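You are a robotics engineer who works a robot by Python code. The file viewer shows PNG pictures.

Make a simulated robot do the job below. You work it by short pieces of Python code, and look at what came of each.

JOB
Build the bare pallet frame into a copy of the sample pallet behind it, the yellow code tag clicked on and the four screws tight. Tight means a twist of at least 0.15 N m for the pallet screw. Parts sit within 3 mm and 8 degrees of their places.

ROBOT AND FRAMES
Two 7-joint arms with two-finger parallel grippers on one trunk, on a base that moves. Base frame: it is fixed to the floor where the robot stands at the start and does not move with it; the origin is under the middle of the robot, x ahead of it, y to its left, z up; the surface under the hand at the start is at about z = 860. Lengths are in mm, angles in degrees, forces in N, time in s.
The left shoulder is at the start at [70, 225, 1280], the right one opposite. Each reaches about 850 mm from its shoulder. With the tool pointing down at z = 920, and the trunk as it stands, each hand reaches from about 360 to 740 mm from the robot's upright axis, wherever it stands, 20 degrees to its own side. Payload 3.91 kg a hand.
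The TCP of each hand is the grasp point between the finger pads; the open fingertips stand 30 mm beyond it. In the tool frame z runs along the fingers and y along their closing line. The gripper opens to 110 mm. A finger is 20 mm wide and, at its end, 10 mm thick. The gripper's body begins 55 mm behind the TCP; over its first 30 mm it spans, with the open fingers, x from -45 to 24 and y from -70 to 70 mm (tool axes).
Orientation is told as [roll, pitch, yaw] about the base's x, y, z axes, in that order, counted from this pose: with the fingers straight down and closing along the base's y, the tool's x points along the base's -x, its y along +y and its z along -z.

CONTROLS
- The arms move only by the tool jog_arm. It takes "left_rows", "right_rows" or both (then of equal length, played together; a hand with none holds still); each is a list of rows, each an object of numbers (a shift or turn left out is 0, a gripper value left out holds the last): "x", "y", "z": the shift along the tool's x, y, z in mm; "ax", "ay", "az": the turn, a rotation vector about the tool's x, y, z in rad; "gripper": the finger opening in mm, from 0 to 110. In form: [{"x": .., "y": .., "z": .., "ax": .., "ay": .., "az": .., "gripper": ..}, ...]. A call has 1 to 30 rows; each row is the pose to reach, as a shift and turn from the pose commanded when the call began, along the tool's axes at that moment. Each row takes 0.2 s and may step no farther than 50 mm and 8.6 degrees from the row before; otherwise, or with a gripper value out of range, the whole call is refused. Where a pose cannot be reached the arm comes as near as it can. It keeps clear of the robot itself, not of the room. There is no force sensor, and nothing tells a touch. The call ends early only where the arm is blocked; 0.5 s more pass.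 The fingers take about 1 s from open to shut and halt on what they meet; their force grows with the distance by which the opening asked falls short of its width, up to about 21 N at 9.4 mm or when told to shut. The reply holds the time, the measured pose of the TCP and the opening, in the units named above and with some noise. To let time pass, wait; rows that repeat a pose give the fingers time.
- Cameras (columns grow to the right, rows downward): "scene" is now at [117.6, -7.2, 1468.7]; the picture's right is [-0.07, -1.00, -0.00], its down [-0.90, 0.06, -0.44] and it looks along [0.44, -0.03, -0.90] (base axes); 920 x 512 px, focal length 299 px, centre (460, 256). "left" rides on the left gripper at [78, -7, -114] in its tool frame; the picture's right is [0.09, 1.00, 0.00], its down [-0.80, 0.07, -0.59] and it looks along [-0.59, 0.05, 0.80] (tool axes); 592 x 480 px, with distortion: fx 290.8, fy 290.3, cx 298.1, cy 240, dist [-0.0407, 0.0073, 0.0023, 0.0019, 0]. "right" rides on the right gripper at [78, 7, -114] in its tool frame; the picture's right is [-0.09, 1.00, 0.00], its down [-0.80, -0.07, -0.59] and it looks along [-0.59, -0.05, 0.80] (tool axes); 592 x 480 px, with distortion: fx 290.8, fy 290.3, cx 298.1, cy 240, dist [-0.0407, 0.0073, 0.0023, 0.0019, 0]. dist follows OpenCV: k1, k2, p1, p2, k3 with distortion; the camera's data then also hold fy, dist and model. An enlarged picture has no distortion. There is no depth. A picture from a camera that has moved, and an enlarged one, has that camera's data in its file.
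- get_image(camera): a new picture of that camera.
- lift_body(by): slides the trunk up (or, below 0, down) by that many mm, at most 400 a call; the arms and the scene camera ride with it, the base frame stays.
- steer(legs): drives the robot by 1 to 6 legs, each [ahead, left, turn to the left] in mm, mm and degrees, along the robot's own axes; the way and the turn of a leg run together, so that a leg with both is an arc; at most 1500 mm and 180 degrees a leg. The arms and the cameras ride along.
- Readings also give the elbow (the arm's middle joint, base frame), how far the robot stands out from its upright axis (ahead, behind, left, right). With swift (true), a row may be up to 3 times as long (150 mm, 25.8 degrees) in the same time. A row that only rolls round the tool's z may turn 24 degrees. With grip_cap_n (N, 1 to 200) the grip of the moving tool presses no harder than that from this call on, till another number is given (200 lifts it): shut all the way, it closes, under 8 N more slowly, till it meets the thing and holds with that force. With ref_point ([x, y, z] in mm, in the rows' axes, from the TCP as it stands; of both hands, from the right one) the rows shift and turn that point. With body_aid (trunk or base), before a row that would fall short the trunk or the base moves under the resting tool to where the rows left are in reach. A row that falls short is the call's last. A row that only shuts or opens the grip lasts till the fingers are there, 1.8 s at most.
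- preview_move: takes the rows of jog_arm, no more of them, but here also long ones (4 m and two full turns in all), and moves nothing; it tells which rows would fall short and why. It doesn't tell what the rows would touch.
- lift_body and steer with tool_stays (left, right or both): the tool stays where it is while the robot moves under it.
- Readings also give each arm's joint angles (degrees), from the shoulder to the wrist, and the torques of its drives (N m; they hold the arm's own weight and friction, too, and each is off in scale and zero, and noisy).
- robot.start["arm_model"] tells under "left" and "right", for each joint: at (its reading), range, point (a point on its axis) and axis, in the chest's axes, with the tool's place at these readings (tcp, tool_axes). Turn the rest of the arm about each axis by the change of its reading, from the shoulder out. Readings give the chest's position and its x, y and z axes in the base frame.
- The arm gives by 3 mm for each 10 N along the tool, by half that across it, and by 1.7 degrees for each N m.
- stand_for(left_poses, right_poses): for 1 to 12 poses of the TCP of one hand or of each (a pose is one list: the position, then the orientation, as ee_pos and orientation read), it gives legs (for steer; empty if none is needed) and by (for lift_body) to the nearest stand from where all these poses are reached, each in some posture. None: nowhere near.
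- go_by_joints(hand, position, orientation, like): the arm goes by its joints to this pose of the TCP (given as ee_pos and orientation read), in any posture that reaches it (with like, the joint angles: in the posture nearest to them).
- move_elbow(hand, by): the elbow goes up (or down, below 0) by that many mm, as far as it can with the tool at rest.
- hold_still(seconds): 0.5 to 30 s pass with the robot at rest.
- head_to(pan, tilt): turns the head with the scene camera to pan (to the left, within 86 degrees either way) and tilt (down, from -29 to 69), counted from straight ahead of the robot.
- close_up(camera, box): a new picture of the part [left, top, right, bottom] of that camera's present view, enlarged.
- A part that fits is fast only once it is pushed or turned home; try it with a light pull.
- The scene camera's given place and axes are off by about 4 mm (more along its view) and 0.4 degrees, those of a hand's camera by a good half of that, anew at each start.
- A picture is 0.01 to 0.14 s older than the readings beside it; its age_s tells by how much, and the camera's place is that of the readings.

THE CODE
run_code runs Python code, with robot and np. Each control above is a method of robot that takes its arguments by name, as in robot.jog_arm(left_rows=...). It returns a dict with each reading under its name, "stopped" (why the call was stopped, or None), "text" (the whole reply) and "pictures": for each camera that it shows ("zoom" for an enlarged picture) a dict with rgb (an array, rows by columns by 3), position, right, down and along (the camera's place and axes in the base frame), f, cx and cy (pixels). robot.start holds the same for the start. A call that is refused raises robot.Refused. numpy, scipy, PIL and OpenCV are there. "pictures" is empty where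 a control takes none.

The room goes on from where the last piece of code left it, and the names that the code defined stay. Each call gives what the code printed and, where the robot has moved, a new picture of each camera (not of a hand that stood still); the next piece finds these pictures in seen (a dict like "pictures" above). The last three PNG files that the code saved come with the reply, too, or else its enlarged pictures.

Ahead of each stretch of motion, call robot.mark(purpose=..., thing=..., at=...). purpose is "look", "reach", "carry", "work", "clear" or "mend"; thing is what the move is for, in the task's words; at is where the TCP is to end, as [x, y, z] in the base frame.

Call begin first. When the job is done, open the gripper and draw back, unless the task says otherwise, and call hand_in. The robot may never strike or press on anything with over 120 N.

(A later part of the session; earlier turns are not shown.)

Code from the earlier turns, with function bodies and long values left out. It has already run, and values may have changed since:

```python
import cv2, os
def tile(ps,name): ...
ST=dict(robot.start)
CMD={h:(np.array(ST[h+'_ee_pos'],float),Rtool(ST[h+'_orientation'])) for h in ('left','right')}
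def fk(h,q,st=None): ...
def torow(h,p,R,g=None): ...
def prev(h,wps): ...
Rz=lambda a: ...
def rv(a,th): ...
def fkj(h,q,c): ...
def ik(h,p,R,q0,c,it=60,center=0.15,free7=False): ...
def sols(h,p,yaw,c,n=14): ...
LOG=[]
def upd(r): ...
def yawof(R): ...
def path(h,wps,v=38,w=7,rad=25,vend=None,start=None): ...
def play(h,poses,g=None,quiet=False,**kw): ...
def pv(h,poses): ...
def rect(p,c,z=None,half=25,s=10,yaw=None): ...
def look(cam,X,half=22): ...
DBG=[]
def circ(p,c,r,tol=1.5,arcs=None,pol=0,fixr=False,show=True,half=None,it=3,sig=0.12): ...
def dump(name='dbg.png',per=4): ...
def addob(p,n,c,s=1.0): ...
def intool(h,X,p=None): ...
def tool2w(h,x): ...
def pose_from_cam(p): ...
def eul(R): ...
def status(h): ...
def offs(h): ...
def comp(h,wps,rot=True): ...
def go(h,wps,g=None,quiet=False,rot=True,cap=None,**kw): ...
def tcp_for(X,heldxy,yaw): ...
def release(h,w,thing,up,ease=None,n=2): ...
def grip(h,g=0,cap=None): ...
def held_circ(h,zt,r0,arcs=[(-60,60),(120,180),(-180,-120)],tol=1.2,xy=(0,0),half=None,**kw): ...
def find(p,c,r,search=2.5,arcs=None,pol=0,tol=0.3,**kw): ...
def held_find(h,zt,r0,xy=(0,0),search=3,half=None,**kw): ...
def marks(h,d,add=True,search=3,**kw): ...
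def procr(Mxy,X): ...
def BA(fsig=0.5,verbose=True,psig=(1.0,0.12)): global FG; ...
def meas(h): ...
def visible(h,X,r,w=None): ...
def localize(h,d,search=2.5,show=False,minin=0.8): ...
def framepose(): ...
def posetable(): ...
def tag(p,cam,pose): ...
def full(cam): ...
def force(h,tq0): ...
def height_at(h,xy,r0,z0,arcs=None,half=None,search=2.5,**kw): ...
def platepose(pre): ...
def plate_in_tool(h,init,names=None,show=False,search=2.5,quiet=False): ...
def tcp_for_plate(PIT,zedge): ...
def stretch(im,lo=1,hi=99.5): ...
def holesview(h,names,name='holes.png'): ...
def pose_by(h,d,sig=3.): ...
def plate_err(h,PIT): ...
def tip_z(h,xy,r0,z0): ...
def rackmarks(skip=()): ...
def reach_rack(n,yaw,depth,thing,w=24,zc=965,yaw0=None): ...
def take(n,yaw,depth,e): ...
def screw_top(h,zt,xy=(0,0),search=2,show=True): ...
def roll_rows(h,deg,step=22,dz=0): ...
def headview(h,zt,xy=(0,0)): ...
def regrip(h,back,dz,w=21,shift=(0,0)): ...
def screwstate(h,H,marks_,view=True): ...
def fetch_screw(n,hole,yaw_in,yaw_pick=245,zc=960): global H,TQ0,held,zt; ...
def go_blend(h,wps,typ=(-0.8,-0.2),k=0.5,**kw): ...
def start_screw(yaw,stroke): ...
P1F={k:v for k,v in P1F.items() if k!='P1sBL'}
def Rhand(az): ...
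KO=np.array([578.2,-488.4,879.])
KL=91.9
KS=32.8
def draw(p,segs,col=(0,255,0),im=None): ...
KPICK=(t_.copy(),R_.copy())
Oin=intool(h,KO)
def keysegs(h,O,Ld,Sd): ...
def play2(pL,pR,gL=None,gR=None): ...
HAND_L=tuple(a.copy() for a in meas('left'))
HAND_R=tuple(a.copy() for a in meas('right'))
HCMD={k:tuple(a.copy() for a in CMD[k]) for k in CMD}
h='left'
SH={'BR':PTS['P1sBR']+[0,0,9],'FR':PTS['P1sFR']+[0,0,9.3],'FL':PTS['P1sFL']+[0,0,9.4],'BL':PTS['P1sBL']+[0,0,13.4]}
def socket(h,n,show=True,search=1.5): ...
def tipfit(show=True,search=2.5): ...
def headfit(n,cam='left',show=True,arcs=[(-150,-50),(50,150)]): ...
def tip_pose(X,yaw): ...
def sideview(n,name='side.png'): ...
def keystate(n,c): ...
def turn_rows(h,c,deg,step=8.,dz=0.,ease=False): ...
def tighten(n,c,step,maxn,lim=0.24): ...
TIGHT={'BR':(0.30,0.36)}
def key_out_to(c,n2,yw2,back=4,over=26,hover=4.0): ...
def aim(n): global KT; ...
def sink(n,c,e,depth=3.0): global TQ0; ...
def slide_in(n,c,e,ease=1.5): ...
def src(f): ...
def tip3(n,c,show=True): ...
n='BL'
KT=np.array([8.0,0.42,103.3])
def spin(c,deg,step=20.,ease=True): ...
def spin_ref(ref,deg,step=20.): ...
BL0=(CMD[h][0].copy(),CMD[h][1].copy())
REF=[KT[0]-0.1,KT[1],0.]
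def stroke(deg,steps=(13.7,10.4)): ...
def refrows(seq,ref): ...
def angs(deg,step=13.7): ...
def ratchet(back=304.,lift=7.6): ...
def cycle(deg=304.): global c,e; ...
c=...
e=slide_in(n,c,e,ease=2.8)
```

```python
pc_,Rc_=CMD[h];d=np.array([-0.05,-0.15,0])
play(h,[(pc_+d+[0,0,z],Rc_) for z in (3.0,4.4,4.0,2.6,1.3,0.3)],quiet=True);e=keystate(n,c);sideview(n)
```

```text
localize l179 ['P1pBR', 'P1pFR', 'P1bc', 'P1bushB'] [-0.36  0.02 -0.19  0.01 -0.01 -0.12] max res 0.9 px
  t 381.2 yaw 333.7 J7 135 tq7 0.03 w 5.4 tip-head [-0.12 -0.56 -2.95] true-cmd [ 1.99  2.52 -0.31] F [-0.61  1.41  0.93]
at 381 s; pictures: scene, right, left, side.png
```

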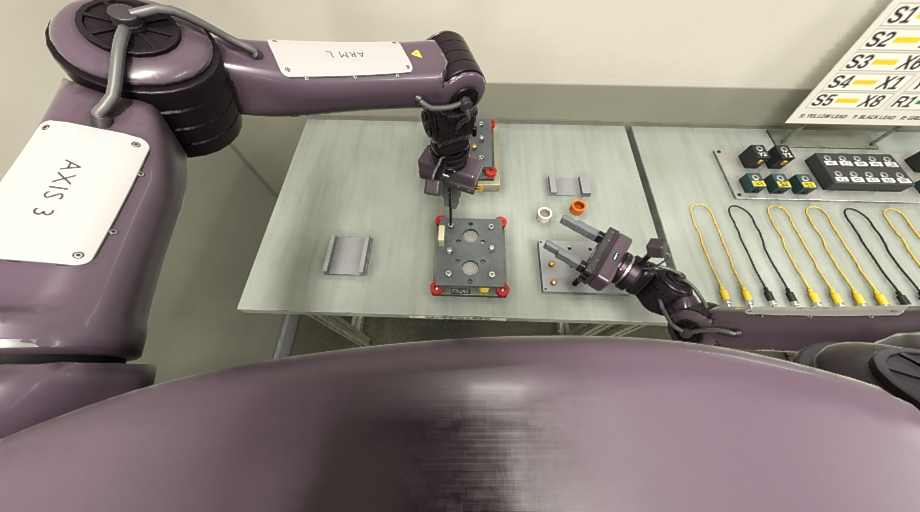

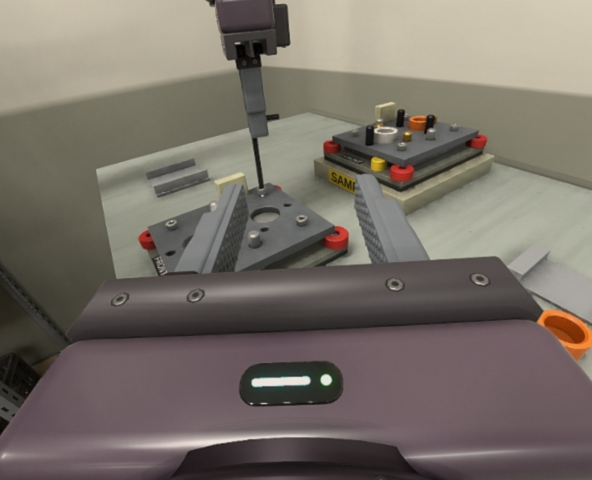

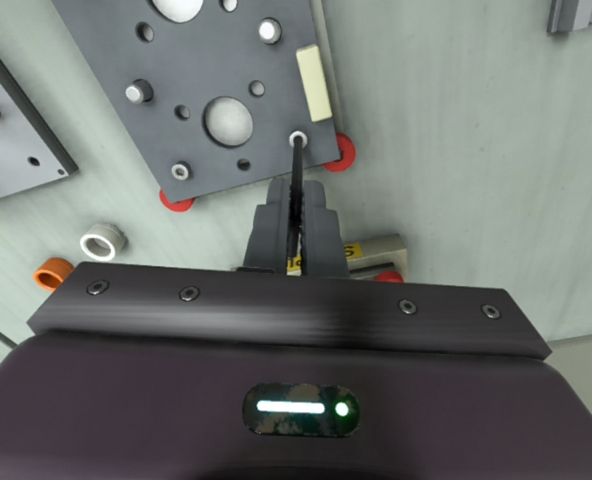

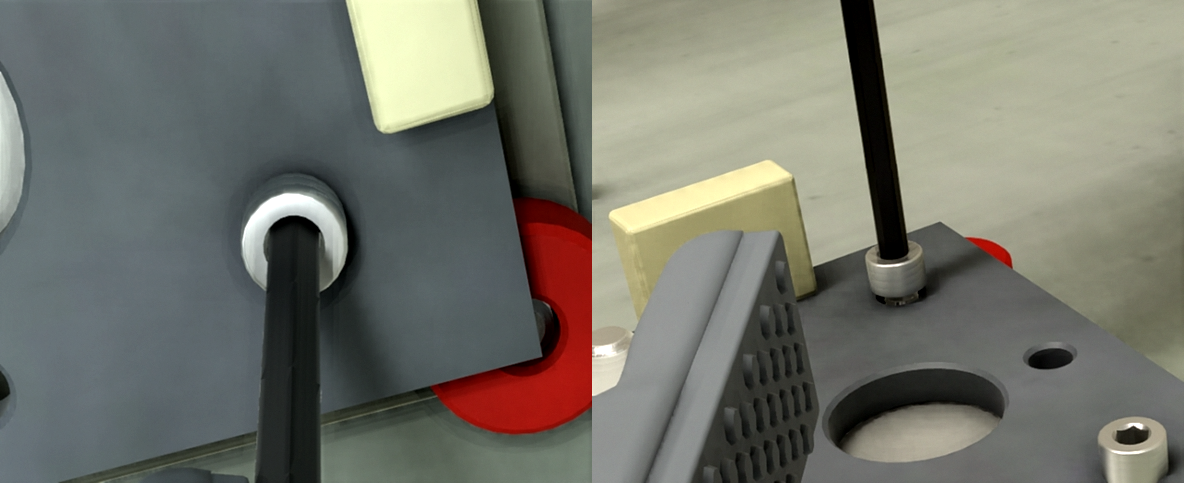

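```python
GOOD=CMD[h][0][:2]+[0.1,0.3];print(GOOD,BL0[0])
def run_stroke(deg=304.,shift=(0,0)):
    global c
    u=angs(deg);dz=-(4.8+e[2])-0.7*deg/304
    refrows([(shift[0],shift[1],dz*min(1,a/deg*2+0.25),a) for a in u],REF)
    SH['BL']=SH['BL']-[0,0,1.25*(deg-4)/360];c=c-[0,0,1.25*(deg-4)/360]
    print('  end of stroke: tq7 %.2f w %.1f J7 %.0f'%(ST['left_joint torques'][6],ST['left_width'],ST['left_joint angles'][6]),'tip-head',tool2w(h,KT)-c)
    return abs(ST['left_joint torques'][6])<0.2
if run_stroke(shift=(0.1,0.3)):
    ratchet(lift=7.6)
    DBG.clear();c,e=aim(n);print(CMD[h][0],offs(h)[0]);tip3(n,c);tile([cv2.resize(a,(400,400)) for a in DBG],'side.png')
```

```text
[ 488.39 -122.48] [ 488.69 -123.58 1012.85]
  end of stroke: tq7 -0.04 w 5.4 J7 -153 tip-head [-0.06  0.88 -4.77]
localize l181 ['P1pBR', 'P1pFR', 'P1bc', 'P1bushB'] [-0.09 -0.03 -1.26  0.03 -0.03 -0.12] max res 1.3 px
tip in tool [  8.25   0.12 103.3 ] score 0.56
left head off [ 0.52 -0.11] inl 0.74
err [ 0.11 -0.25  3.52] yaw 333.88113878676535
[ 488.39 -122.48 1017.24] [2.03 2.72 0.12]
lateral shift seen by the right camera -0.65 along [-0.87  0.49 -0.  ] head shift [0.32 1.   0.  ] inl 0
ray·lat -0.31834918810330237 -> dz 2.0417831246018046
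at 392 s; pictures: scene, right, left, side.png
```

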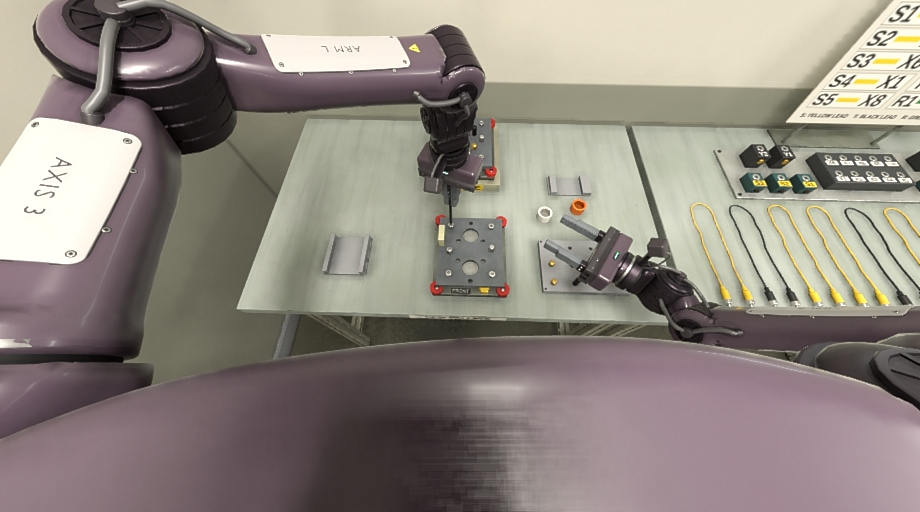

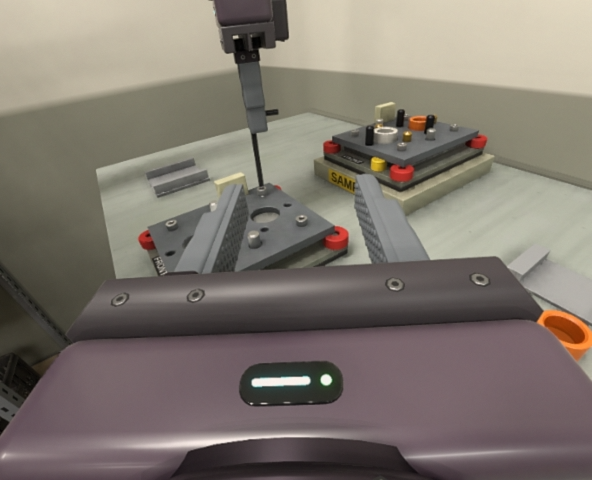

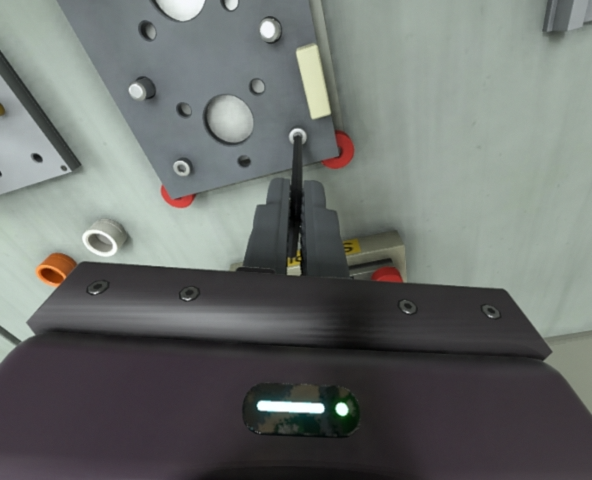

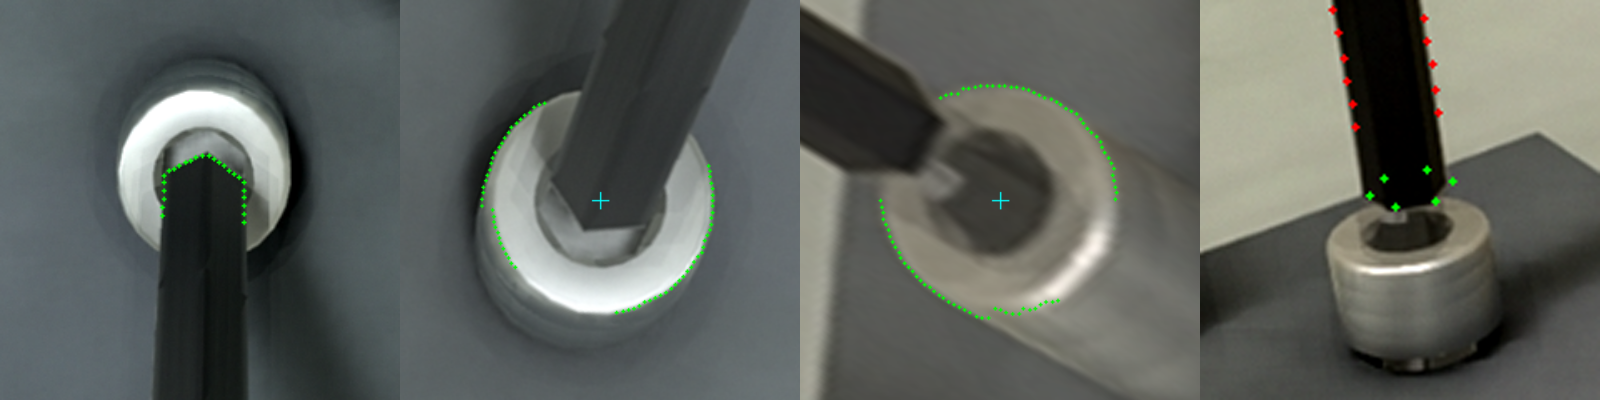

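```python
e=sink(n,c,e*[0.4,0.4,1],depth=3.4)
if e[2]<-1.8:
    ok=run_stroke(244.)
    tot=244.
    while ok and tot<304:
        refrows([(0,0,-0.05,10.),(0,0,-0.07,20.)],REF);tot+=20;SH['BL']=SH['BL']-[0,0,1.25*20/360];c=c-[0,0,1.25*20/360]
        print(tot,'tq7 %.2f w %.1f'%(ST['left_joint torques'][6],ST['left_width']));ok=abs(ST['left_joint torques'][6])<0.17
    if ok:
        ratchet(back=244.,lift=7.6)
        DBG.clear();c,e=aim(n);print(CMD[h][0],offs(h)[0]);tip3(n,c);tile([cv2.resize(a,(400,400)) for a in DBG],'side.png')
else:sideview(n)
```

```text
localize l182 ['P1pBR', 'P1pFR', 'P1bc', 'P1bushB'] [-0.04 -0.27 -0.69  0.01 -0.03 -0.11] max res 1.1 px
  t 392.9 yaw 333.7 J7 135 tq7 -0.05 w 5.4 tip-head [0.1  0.38 0.01] true-cmd [1.54 2.93 3.54] F [ 0.38 -0.18  8.89]
  held up by 3.43
at 393 s; pictures: scene, left, side.png
```

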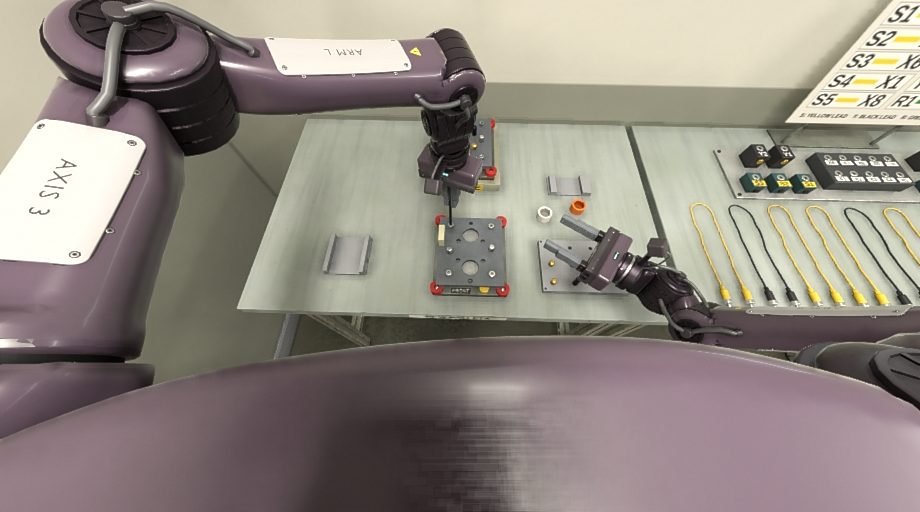

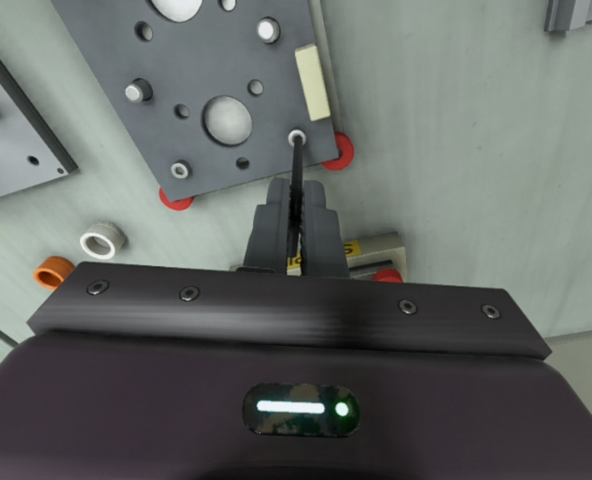

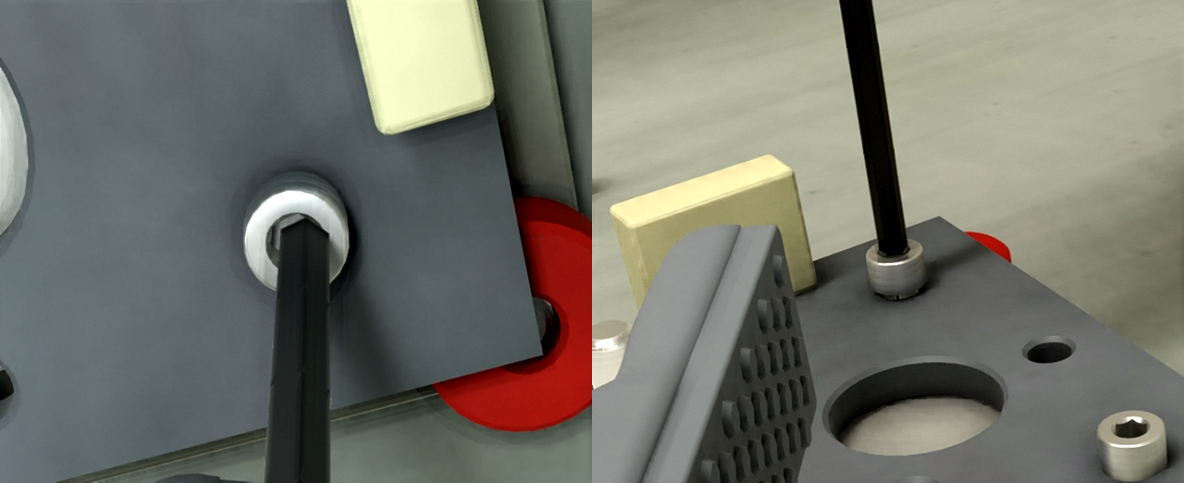

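```python
def unload(d):
    pc_,Rc_=CMD[h];d=np.r_[d,0]
    play(h,[(pc_+d*k+[0,0,z],Rc_) for k,z in ((0.5,3.0),(1,4.2),(1,3.8),(1,2.5),(1,1.2),(1,0.2))],quiet=True);return keystate(n,c)
e=unload([-0.4,-0.65])
if e[2]<-1.8:
    GOOD=CMD[h][0][:2].copy();print(GOOD)
    ok=run_stroke(244.)
    tot=244.
    while ok and tot<304:
        refrows([(0,0,-0.05,10.),(0,0,-0.07,20.)],REF);tot+=20;SH['BL']=SH['BL']-[0,0,1.25*20/360];c=c-[0,0,1.25*20/360]
        print(tot,'tq7 %.2f w %.1f'%(ST['left_joint torques'][6],ST['left_width']));ok=abs(ST['left_joint torques'][6])<0.17
    if ok:
        ratchet(back=304.,lift=7.6)
        DBG.clear();c,e=aim(n);print(CMD[h][0],offs(h)[0]);tip3(n,c);tile([cv2.resize(a,(400,400)) for a in DBG],'side.png')
    else:sideview(n)
else:sideview(n)
```

```text
localize l183 ['P1pBR', 'P1pFR', 'P1bc', 'P1bushB'] [ 0.07 -0.27 -0.42  0.   -0.03 -0.09] max res 0.8 px
  t 394.4 yaw 333.6 J7 135 tq7 0.01 w 5.4 tip-head [-0.5  -0.55 -3.65] true-cmd [ 1.34  2.81 -0.31] F [ 0.58 -0.42  1.23]
[ 487.95 -123.05]
  end of stroke: tq7 0.02 w 5.4 J7 -96 tip-head [-0.34  0.84 -3.72]
264.0 tq7 -0.06 w 5.4
284.0 tq7 -0.06 w 5.4
304.0 tq7 -0.02 w 5.4
localize l188 ['P1pBR', 'P1pFR', 'P1bc', 'P1bushB'] [ 0.42 -0.5  -0.19 -0.01 -0.06 -0.11] max res 1.0 px
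tip in tool [  7.85  -0.23 103.3 ] score 0.60
left head off [ 0.32 -0.11] inl 0.74
err [-0.26 -2.32  1.71] yaw 333.82279028366224
[ 487.95 -123.05 1016.2 ] [ 2.04  1.65 -1.73]
lateral shift seen by the right camera -0.35 along [-0.87  0.5   0.  ] head shift [0.47 0.94 0.  ] inl 0
ray·lat -0.3201884574691627 -> dz 1.0931062373905776
at 407 s; pictures: scene, right, side.png
```

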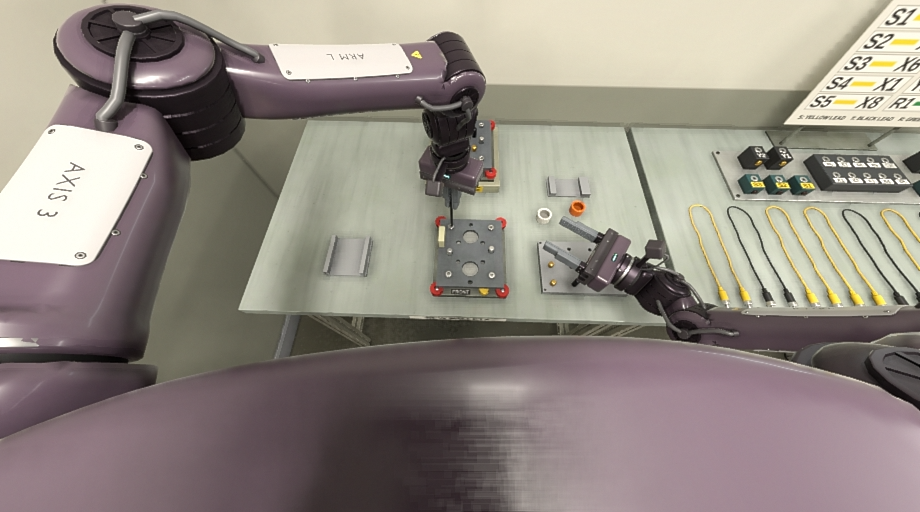

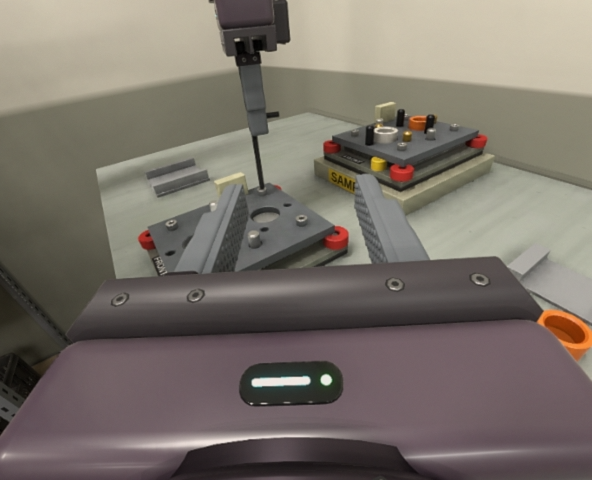

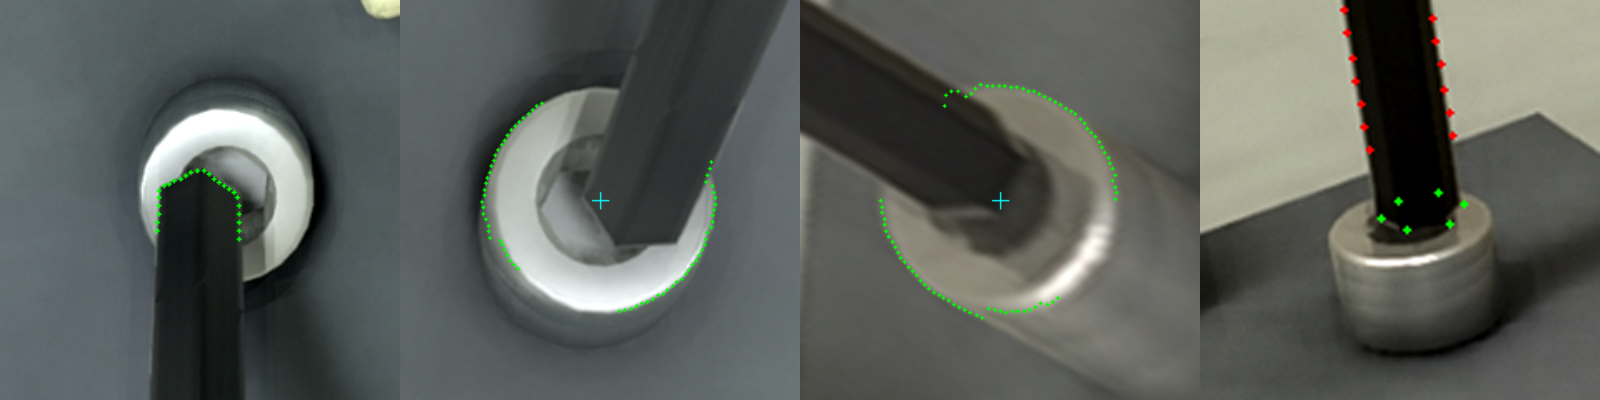

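```python
pc_,Rc_=CMD[h]
play(h,[(pc_+[0.1,0.9,-0.2],Rc_),(pc_+[0.15,1.5,-0.7],Rc_)],quiet=True)
DBG.clear();c,e=aim(n);print(CMD[h][0],offs(h)[0]);tile([cv2.resize(a,(400,400)) for a in DBG],'side.png')
```

```text
localize l189 ['P1pBR', 'P1pFR', 'P1bc', 'P1bushB'] [-0.32 -0.46 -0.32 -0.01 -0.02 -0.15] max res 1.2 px
tip in tool [  8.85  -0.33 103.3 ] score 0.50
left head off [ 0.37 -0.15] inl 0.75
err [-1.58  0.53  1.98] yaw 333.6710847667138
[ 488.1  -121.55 1015.5 ] [ 1.5   2.52 -0.76]
at 408 s; pictures: scene, right, side.png
```

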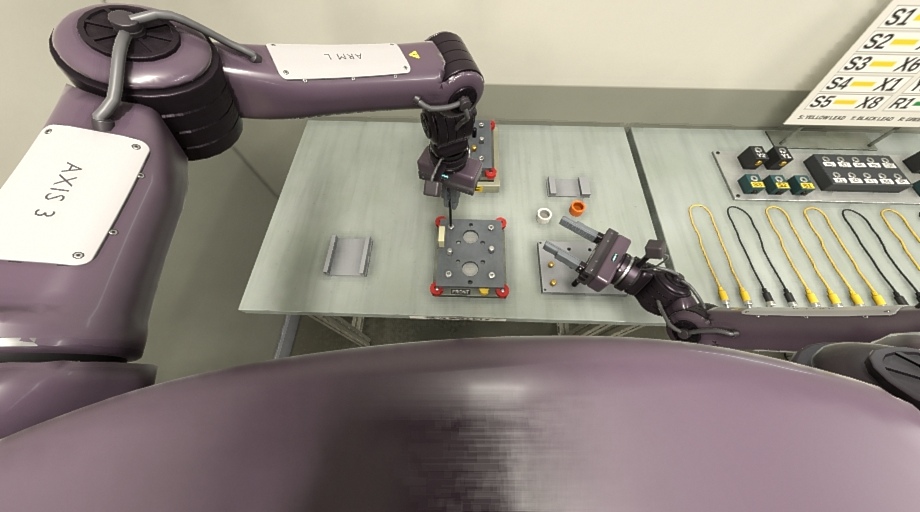

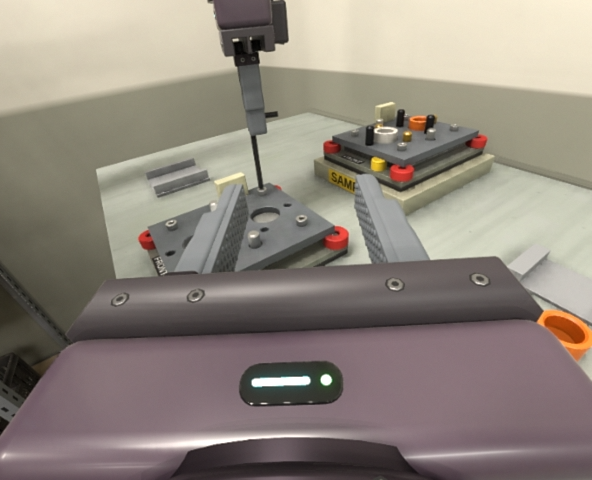

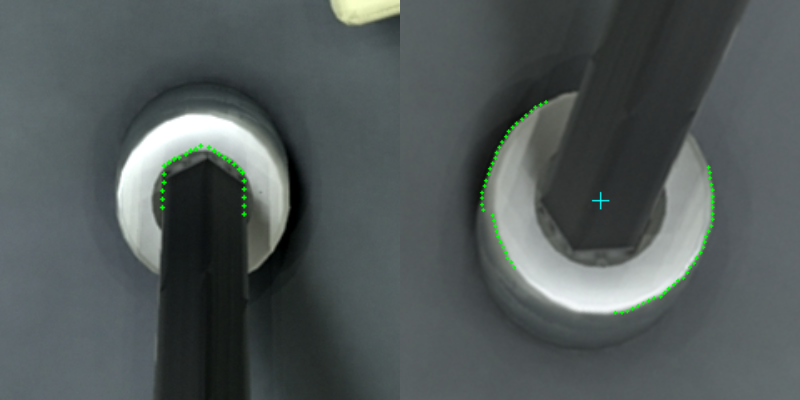

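```python
KT=np.array([7.9,-0.23,103.3]);e=tool2w(h,KT)-c;print(e)
e=sink(n,c,np.array([-0.45*1.25,0.35*1.25,e[2]]),depth=3.2)
if e[2]<-1.8:
    REF=[KT[0],KT[1],0.];dz=-(4.8+e[2])
    refrows([(0,0,dz*0.7,6.),(0,0,dz,18.),(0,0,dz-0.1,30.)],REF);tot=30
    print(tot,'tq7 %.2f w %.1f'%(ST['left_joint torques'][6],ST['left_width']));ok=abs(ST['left_joint torques'][6])<0.17
    while ok and tot<280:
        refrows([(0,0,-0.03,7.5),(0,0,-0.05,15.)],REF);tot+=15
        print(tot,'tq7 %.2f w %.1f'%(ST['left_joint torques'][6],ST['left_width']));ok=abs(ST['left_joint torques'][6])<0.17 and ST['left_width']<6.0
    keystate(n,c)
sideview(n)
```

```text
[-0.68  0.2   1.98]
localize l190 ['P1pBR', 'P1pFR', 'P1bc', 'P1bushB'] [-0.07 -0.59 -0.79 -0.01 -0.04 -0.13] max res 1.3 px
  t 408.7 yaw 333.6 J7 134 tq7 -0.04 w 5.4 tip-head [-0.25 -0.11 -4.22] true-cmd [ 1.58  2.39 -1.79] F [-0.81  1.65  2.61]
  held up by -1.04
30 tq7 0.02 w 5.4
45 tq7 0.04 w 5.4
60 tq7 -0.01 w 5.4
75 tq7 -0.01 w 5.4
90 tq7 0.02 w 5.4
105 tq7 -0.05 w 5.4
120 tq7 -0.01 w 5.4
135 tq7 -0.06 w 5.4
150 tq7 0.01 w 5.4
165 tq7 -0.14 w 5.4
180 tq7 -0.27 w 6.0
localize l201 ['P1pBR', 'P1pFR', 'P1pBL', 'P1bc', 'P1fc', 'P1bushB', 'P1bushF'] [-0.23 -0.22 -0.22 -0.02 -0.02 -0.25] max res 1.0 px
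  t 417.4 yaw 154.5 J7 -31 tq7 -0.27 w 6.0 tip-head [-0.77  1.36 -4.15] true-cmd [ 1.48  3.92 -0.48] F [-2.59  0.46  4.38]
at 417 s; pictures: scene, right, left, side.png
```

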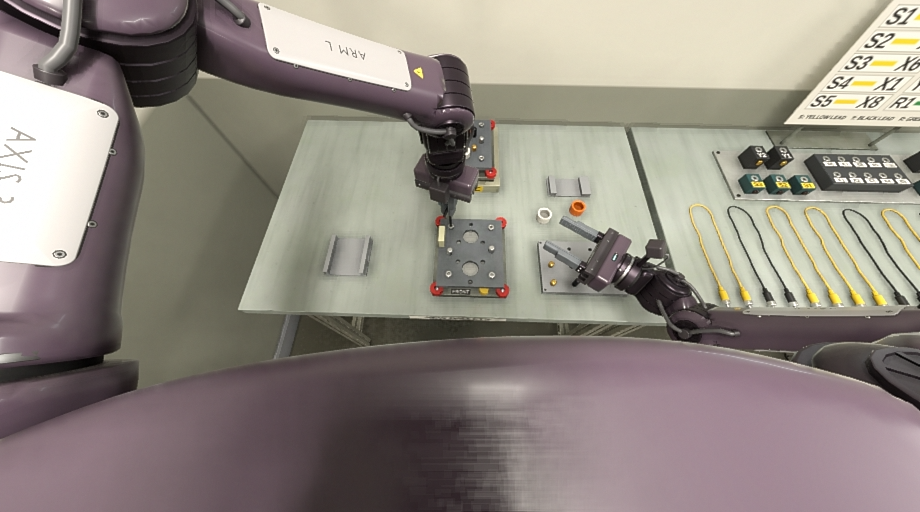

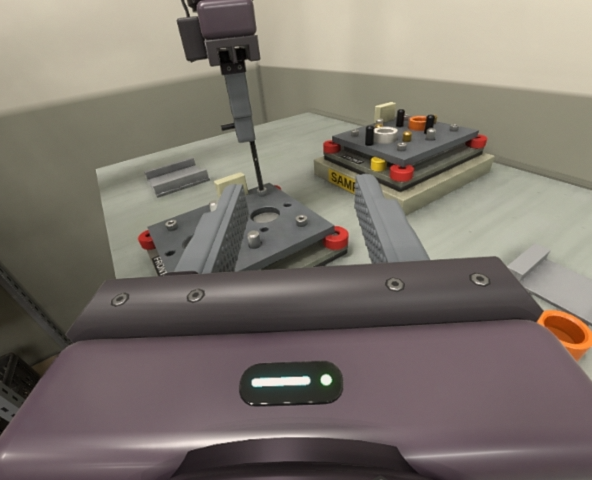

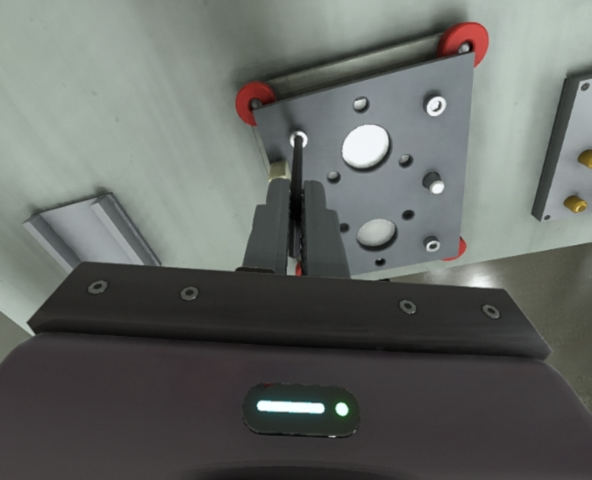

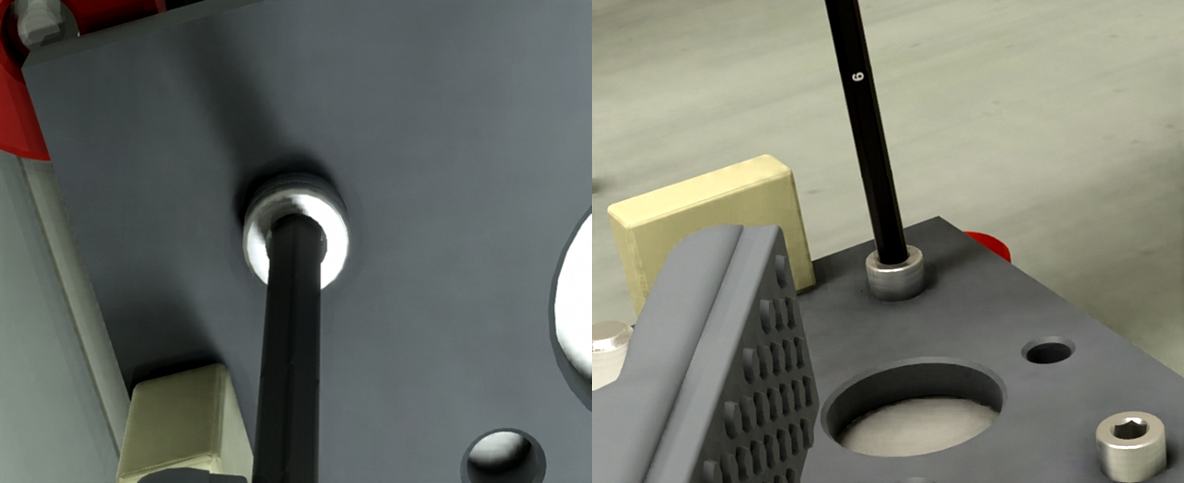

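```python
refrows([(0,0,-0.1,5.)],REF);keystate(n,c);print(ST['left_joint torques'],ST['left_width'])
print(HCMD,HAND_L,HAND_R,KPICK,KO,Oin)
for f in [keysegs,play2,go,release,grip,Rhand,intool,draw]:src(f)
print(CMD['right'],ST['right_width'],ST['right_joint angles'])
```

```text
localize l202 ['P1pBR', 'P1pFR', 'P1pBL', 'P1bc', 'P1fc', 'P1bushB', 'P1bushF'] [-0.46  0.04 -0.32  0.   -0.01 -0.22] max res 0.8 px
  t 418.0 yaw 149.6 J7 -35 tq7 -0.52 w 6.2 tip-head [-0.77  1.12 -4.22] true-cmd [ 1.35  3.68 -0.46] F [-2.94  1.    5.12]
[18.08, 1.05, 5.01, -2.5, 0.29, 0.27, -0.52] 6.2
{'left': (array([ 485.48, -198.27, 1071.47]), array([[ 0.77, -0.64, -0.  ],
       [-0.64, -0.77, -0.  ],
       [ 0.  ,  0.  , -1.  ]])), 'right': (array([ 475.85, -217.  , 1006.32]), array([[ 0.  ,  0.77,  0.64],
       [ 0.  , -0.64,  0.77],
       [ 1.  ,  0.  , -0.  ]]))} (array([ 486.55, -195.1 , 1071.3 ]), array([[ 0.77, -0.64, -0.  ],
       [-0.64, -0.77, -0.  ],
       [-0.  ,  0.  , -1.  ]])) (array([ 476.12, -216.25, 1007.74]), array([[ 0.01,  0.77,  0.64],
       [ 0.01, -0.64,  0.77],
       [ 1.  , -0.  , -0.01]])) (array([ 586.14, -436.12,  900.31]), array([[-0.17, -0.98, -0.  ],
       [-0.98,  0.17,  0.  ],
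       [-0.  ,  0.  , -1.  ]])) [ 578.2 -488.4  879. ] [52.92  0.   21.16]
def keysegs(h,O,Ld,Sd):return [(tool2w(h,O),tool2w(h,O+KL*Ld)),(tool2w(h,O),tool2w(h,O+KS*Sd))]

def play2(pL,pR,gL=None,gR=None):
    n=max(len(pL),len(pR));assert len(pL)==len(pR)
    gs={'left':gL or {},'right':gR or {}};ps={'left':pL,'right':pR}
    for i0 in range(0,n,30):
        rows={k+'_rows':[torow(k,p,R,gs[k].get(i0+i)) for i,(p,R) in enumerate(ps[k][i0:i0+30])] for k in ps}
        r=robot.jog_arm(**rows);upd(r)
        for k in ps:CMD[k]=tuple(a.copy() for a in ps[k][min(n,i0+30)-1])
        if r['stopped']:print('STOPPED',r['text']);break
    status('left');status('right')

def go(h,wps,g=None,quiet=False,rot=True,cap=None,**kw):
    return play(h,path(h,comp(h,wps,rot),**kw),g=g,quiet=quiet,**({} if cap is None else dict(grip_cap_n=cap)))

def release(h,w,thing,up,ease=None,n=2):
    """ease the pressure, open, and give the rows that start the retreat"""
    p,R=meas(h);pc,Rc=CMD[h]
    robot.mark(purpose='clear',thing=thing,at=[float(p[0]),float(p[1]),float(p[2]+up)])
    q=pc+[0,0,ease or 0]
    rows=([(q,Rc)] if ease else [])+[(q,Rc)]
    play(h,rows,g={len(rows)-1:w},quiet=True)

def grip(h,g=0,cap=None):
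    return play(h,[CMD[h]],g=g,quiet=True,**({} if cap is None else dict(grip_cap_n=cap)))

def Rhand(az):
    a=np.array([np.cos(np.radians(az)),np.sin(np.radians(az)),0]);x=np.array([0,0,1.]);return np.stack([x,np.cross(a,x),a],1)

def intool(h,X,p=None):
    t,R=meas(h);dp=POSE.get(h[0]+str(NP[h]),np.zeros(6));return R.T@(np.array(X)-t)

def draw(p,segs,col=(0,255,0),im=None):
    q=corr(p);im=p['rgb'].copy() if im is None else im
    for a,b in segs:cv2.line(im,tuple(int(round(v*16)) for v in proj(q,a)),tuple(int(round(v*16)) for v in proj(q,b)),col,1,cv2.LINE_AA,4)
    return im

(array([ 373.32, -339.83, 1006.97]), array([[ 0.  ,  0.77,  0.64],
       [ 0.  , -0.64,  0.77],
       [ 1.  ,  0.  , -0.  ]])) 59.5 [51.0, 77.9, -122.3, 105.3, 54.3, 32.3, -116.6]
at 418 s; pictures: scene, right, left, 1554_zoom.png, 1555_zoom.png, 1556_zoom.png
```

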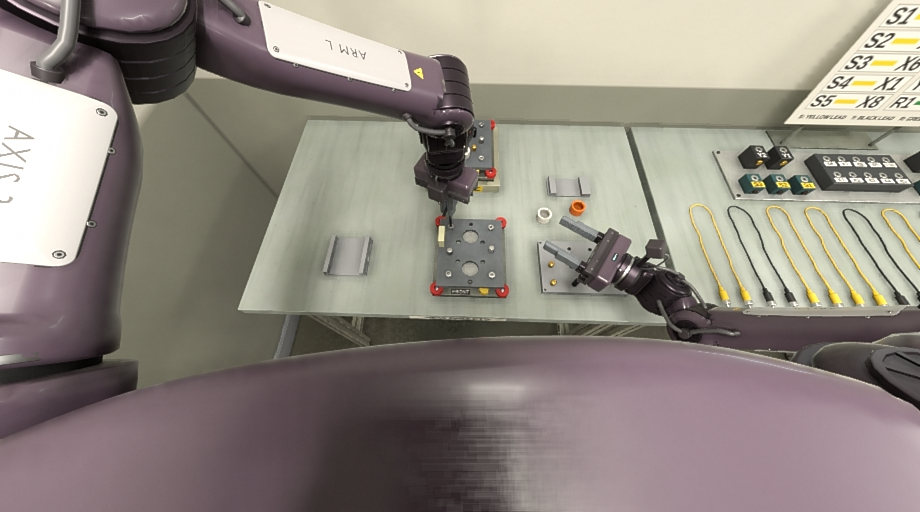

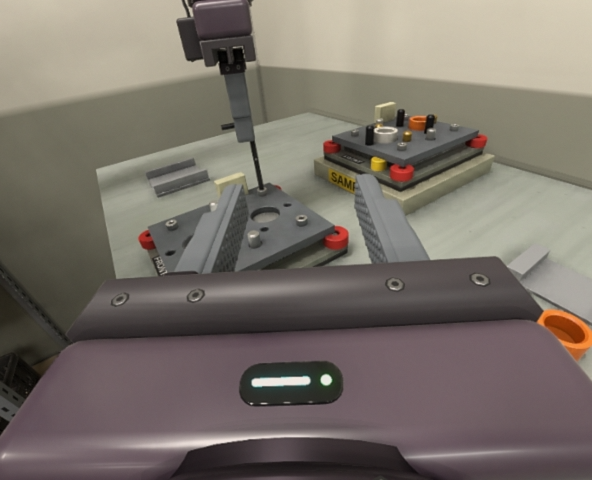

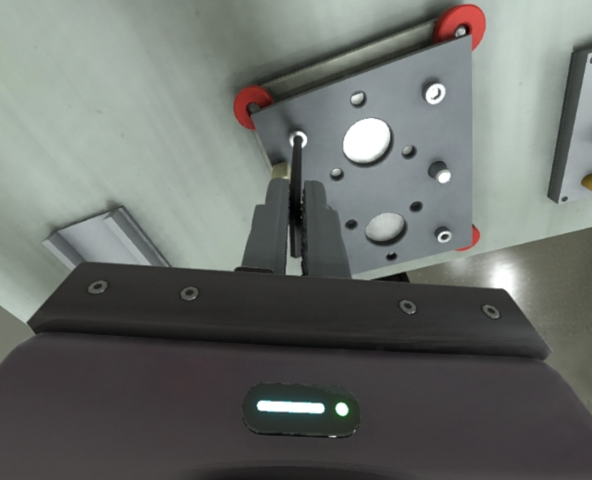

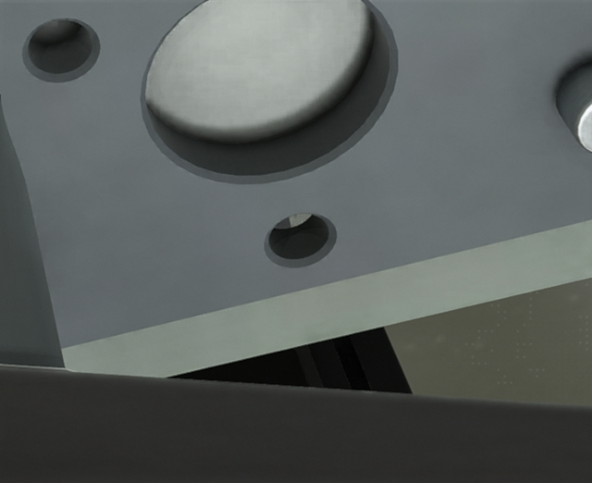

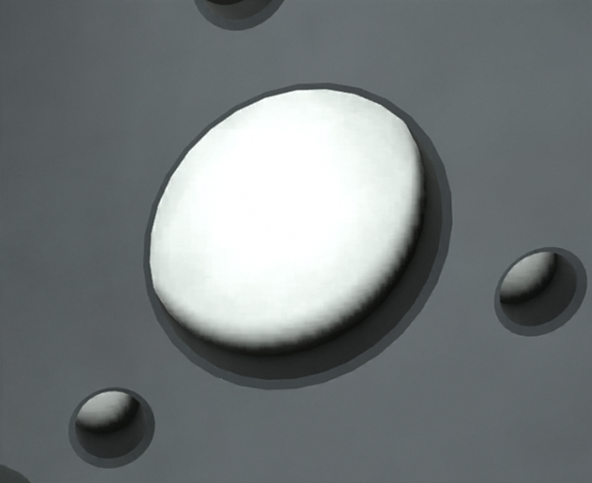

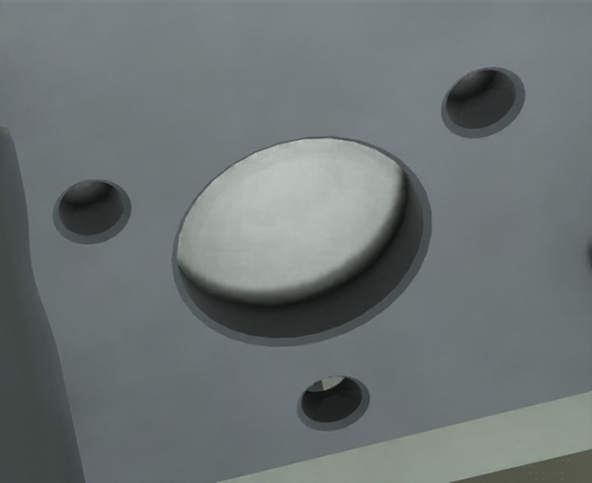

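```python
TIGHT['BL']=(0.27,0.52);print(KL,KS)
robot.mark(purpose='carry',thing='hex key',at=[float(a) for a in HAND_L[0]])
pc_,Rc_=CMD['left'];ref=np.array(REF)
r0=[(pc_+Rc_@(ref-Rz(a)@ref)+[0,0,z],Rc_@Rz(a)) for a,z in((-6,0),(-12,0.3))]
p1,R1=r0[-1];pL,RL=HCMD['left']
psL=r0+path('left',[(p1[0],p1[1],p1[2]+12,R1),(p1[0],p1[1]-4,pL[2]-14,R1),(*pL,RL)],v=22,w=6,rad=16,start=(p1,R1))
pR,RR_=HCMD['right'];pr0=CMD['right'][0];tgt=pR-RR_[:,2]*45
m=len(psL);u=np.clip((np.arange(1,m+1)-3)/(m-3),0,1);u=u*u*(3-2*u)
psR=[(pr0+(tgt-pr0)*a,RR_) for a in u]
print(m);pv('left',psL);pv('right',psR)
play2(psL,psR,gR={3:34})
localize('left',P1F)
KT=tipfit();print(KT)
```

```text
91.9 32.8
10
left t 420.4 true [ 486.67 -196.03 1072.35] [  0.09  -0.3  140.1 ] w 5.6 | true-cmd [1.2  2.25 0.88] [0.27 0.27 0.12] | read-cmd [ 1.52  1.47 -0.17] 
    q [111.0, -13.8, -123.9, 67.2, -60.3, 33.3, -46.0] tq [18.6, 4.36, 4.18, -4.67, 0.13, -0.23, 0.09] chest z 1339.6 stopped None
right t 420.4 true [ 447.84 -250.15 1006.78] [ -40.07   89.58 -169.93] w 33.1 | true-cmd [0.83 1.4  0.28] [ 0.17  0.34 -0.01] | read-cmd [ 1.79  0.95 -0.  ] 
    q [53.9, 63.5, -115.9, 102.2, 46.9, 19.1, -117.3] tq [10.32, 5.53, 5.0, 4.17, 1.75, 0.54, -0.05] chest z 1339.6 stopped None
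localize l203 ['P1pBR', 'P1bc'] [-0.08 -0.42 -0.28 -0.04  0.01 -0.02] max res 0.8 px
tip in tool [  8.7   -0.03 103.3 ] score 0.63
[  8.7   -0.03 103.3 ]
at 420 s; pictures: scene, right, left, 1563_zoom.png, 1564_zoom.png, 1565_zoom.png
```

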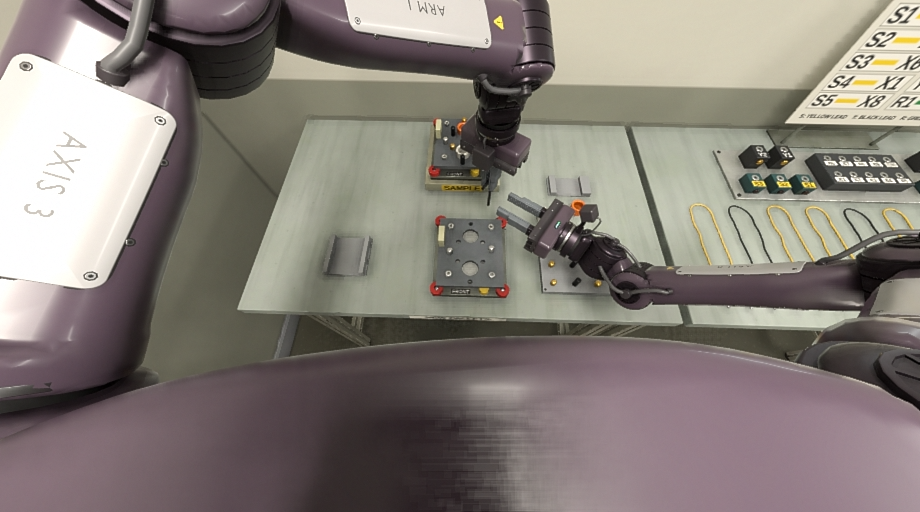

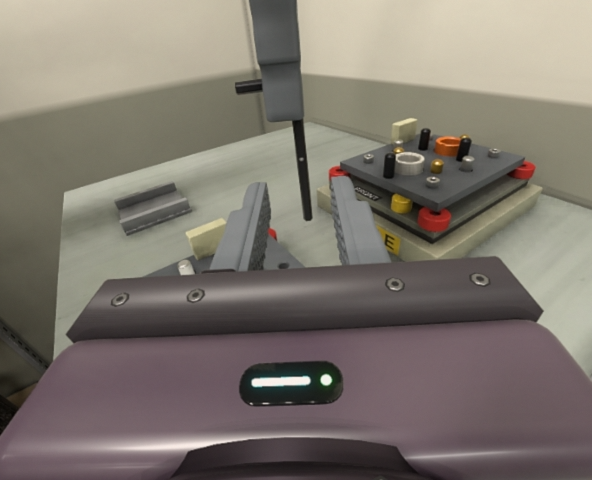

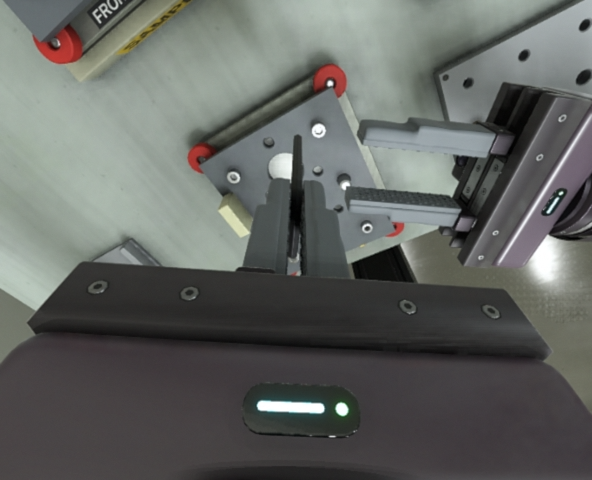

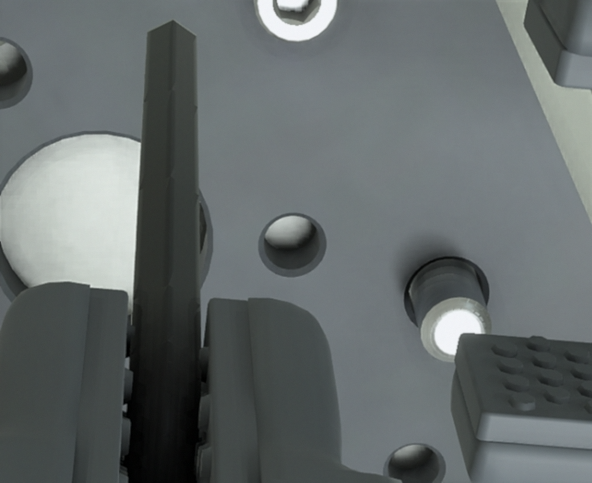

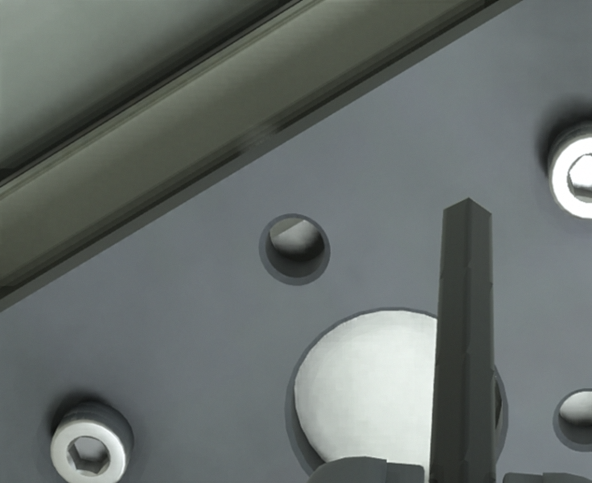

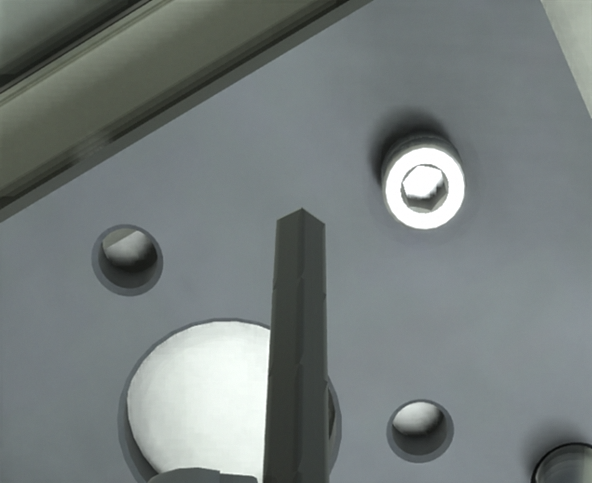

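```python
OL=np.array([7.5,0,103.3-KL]);Ow=tool2w('left',OL);Tw=tool2w('left',KT);Sw=tool2w('left',OL+[-KS,0,0])
print('O in right',intool('right',Ow),'tip',intool('right',Tw),'short',intool('right',Sw))
q=look('right',(Ow+Tw)/2,55);im=draw(q,[(Ow,Tw),(Ow,Sw)]);tile([im],'side.png')
print([ (round(l.get('time_s',0)),l.get('right_width')) for l in LOG if isinstance(l,dict) and 280<l.get('time_s',0)<320][:40] if isinstance(LOG[0],dict) else LOG[0])
```

```text
O in right [54.21  2.56 65.68] tip [-37.69   3.75  66.04] short [ 54.22 -30.24  65.72]
[(282, 24.0), (283, 24.0), (284, 11.7), (288, 11.7), (289, 11.7), (291, 11.7), (293, 21.8), (296, 29.6), (298, 19.7), (299, 5.9), (302, 5.9), (303, 5.9), (310, 5.9), (311, 5.9), (312, 5.9), (315, 59.5), (317, 59.5), (318, 59.5), (320, 59.5)]
at 420 s; pictures: side.png
```

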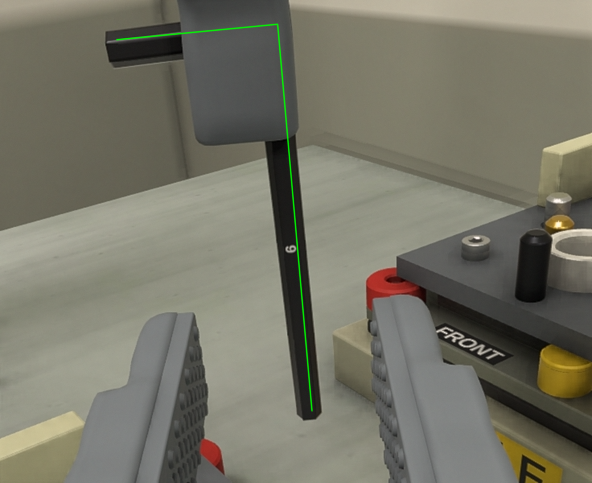

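```python
pc_,Rc_=CMD['right'];tg=pc_+Rc_@np.array([0,1.9,44.6])
robot.mark(purpose='reach',thing='hex key',at=[float(a) for a in tg+offs('right')[0]])
ps=path('right',[(*tg,Rc_)],v=16)
play('right',ps,g={1:20},quiet=True)
q=look('right',(Ow+Tw)/2,55);print('O in right',intool('right',Ow),'tip',intool('right',Tw));im=draw(q,[(Ow,Tw),(Ow,Sw)])
q2=look('left',tool2w('left',[8,0,65]),35)
tile([im,q2['rgb']],'side.png')
```

```text
O in right [53.41  1.44 21.47] tip [-38.49   2.2   22.44]
at 422 s; pictures: scene, right, side.png
```

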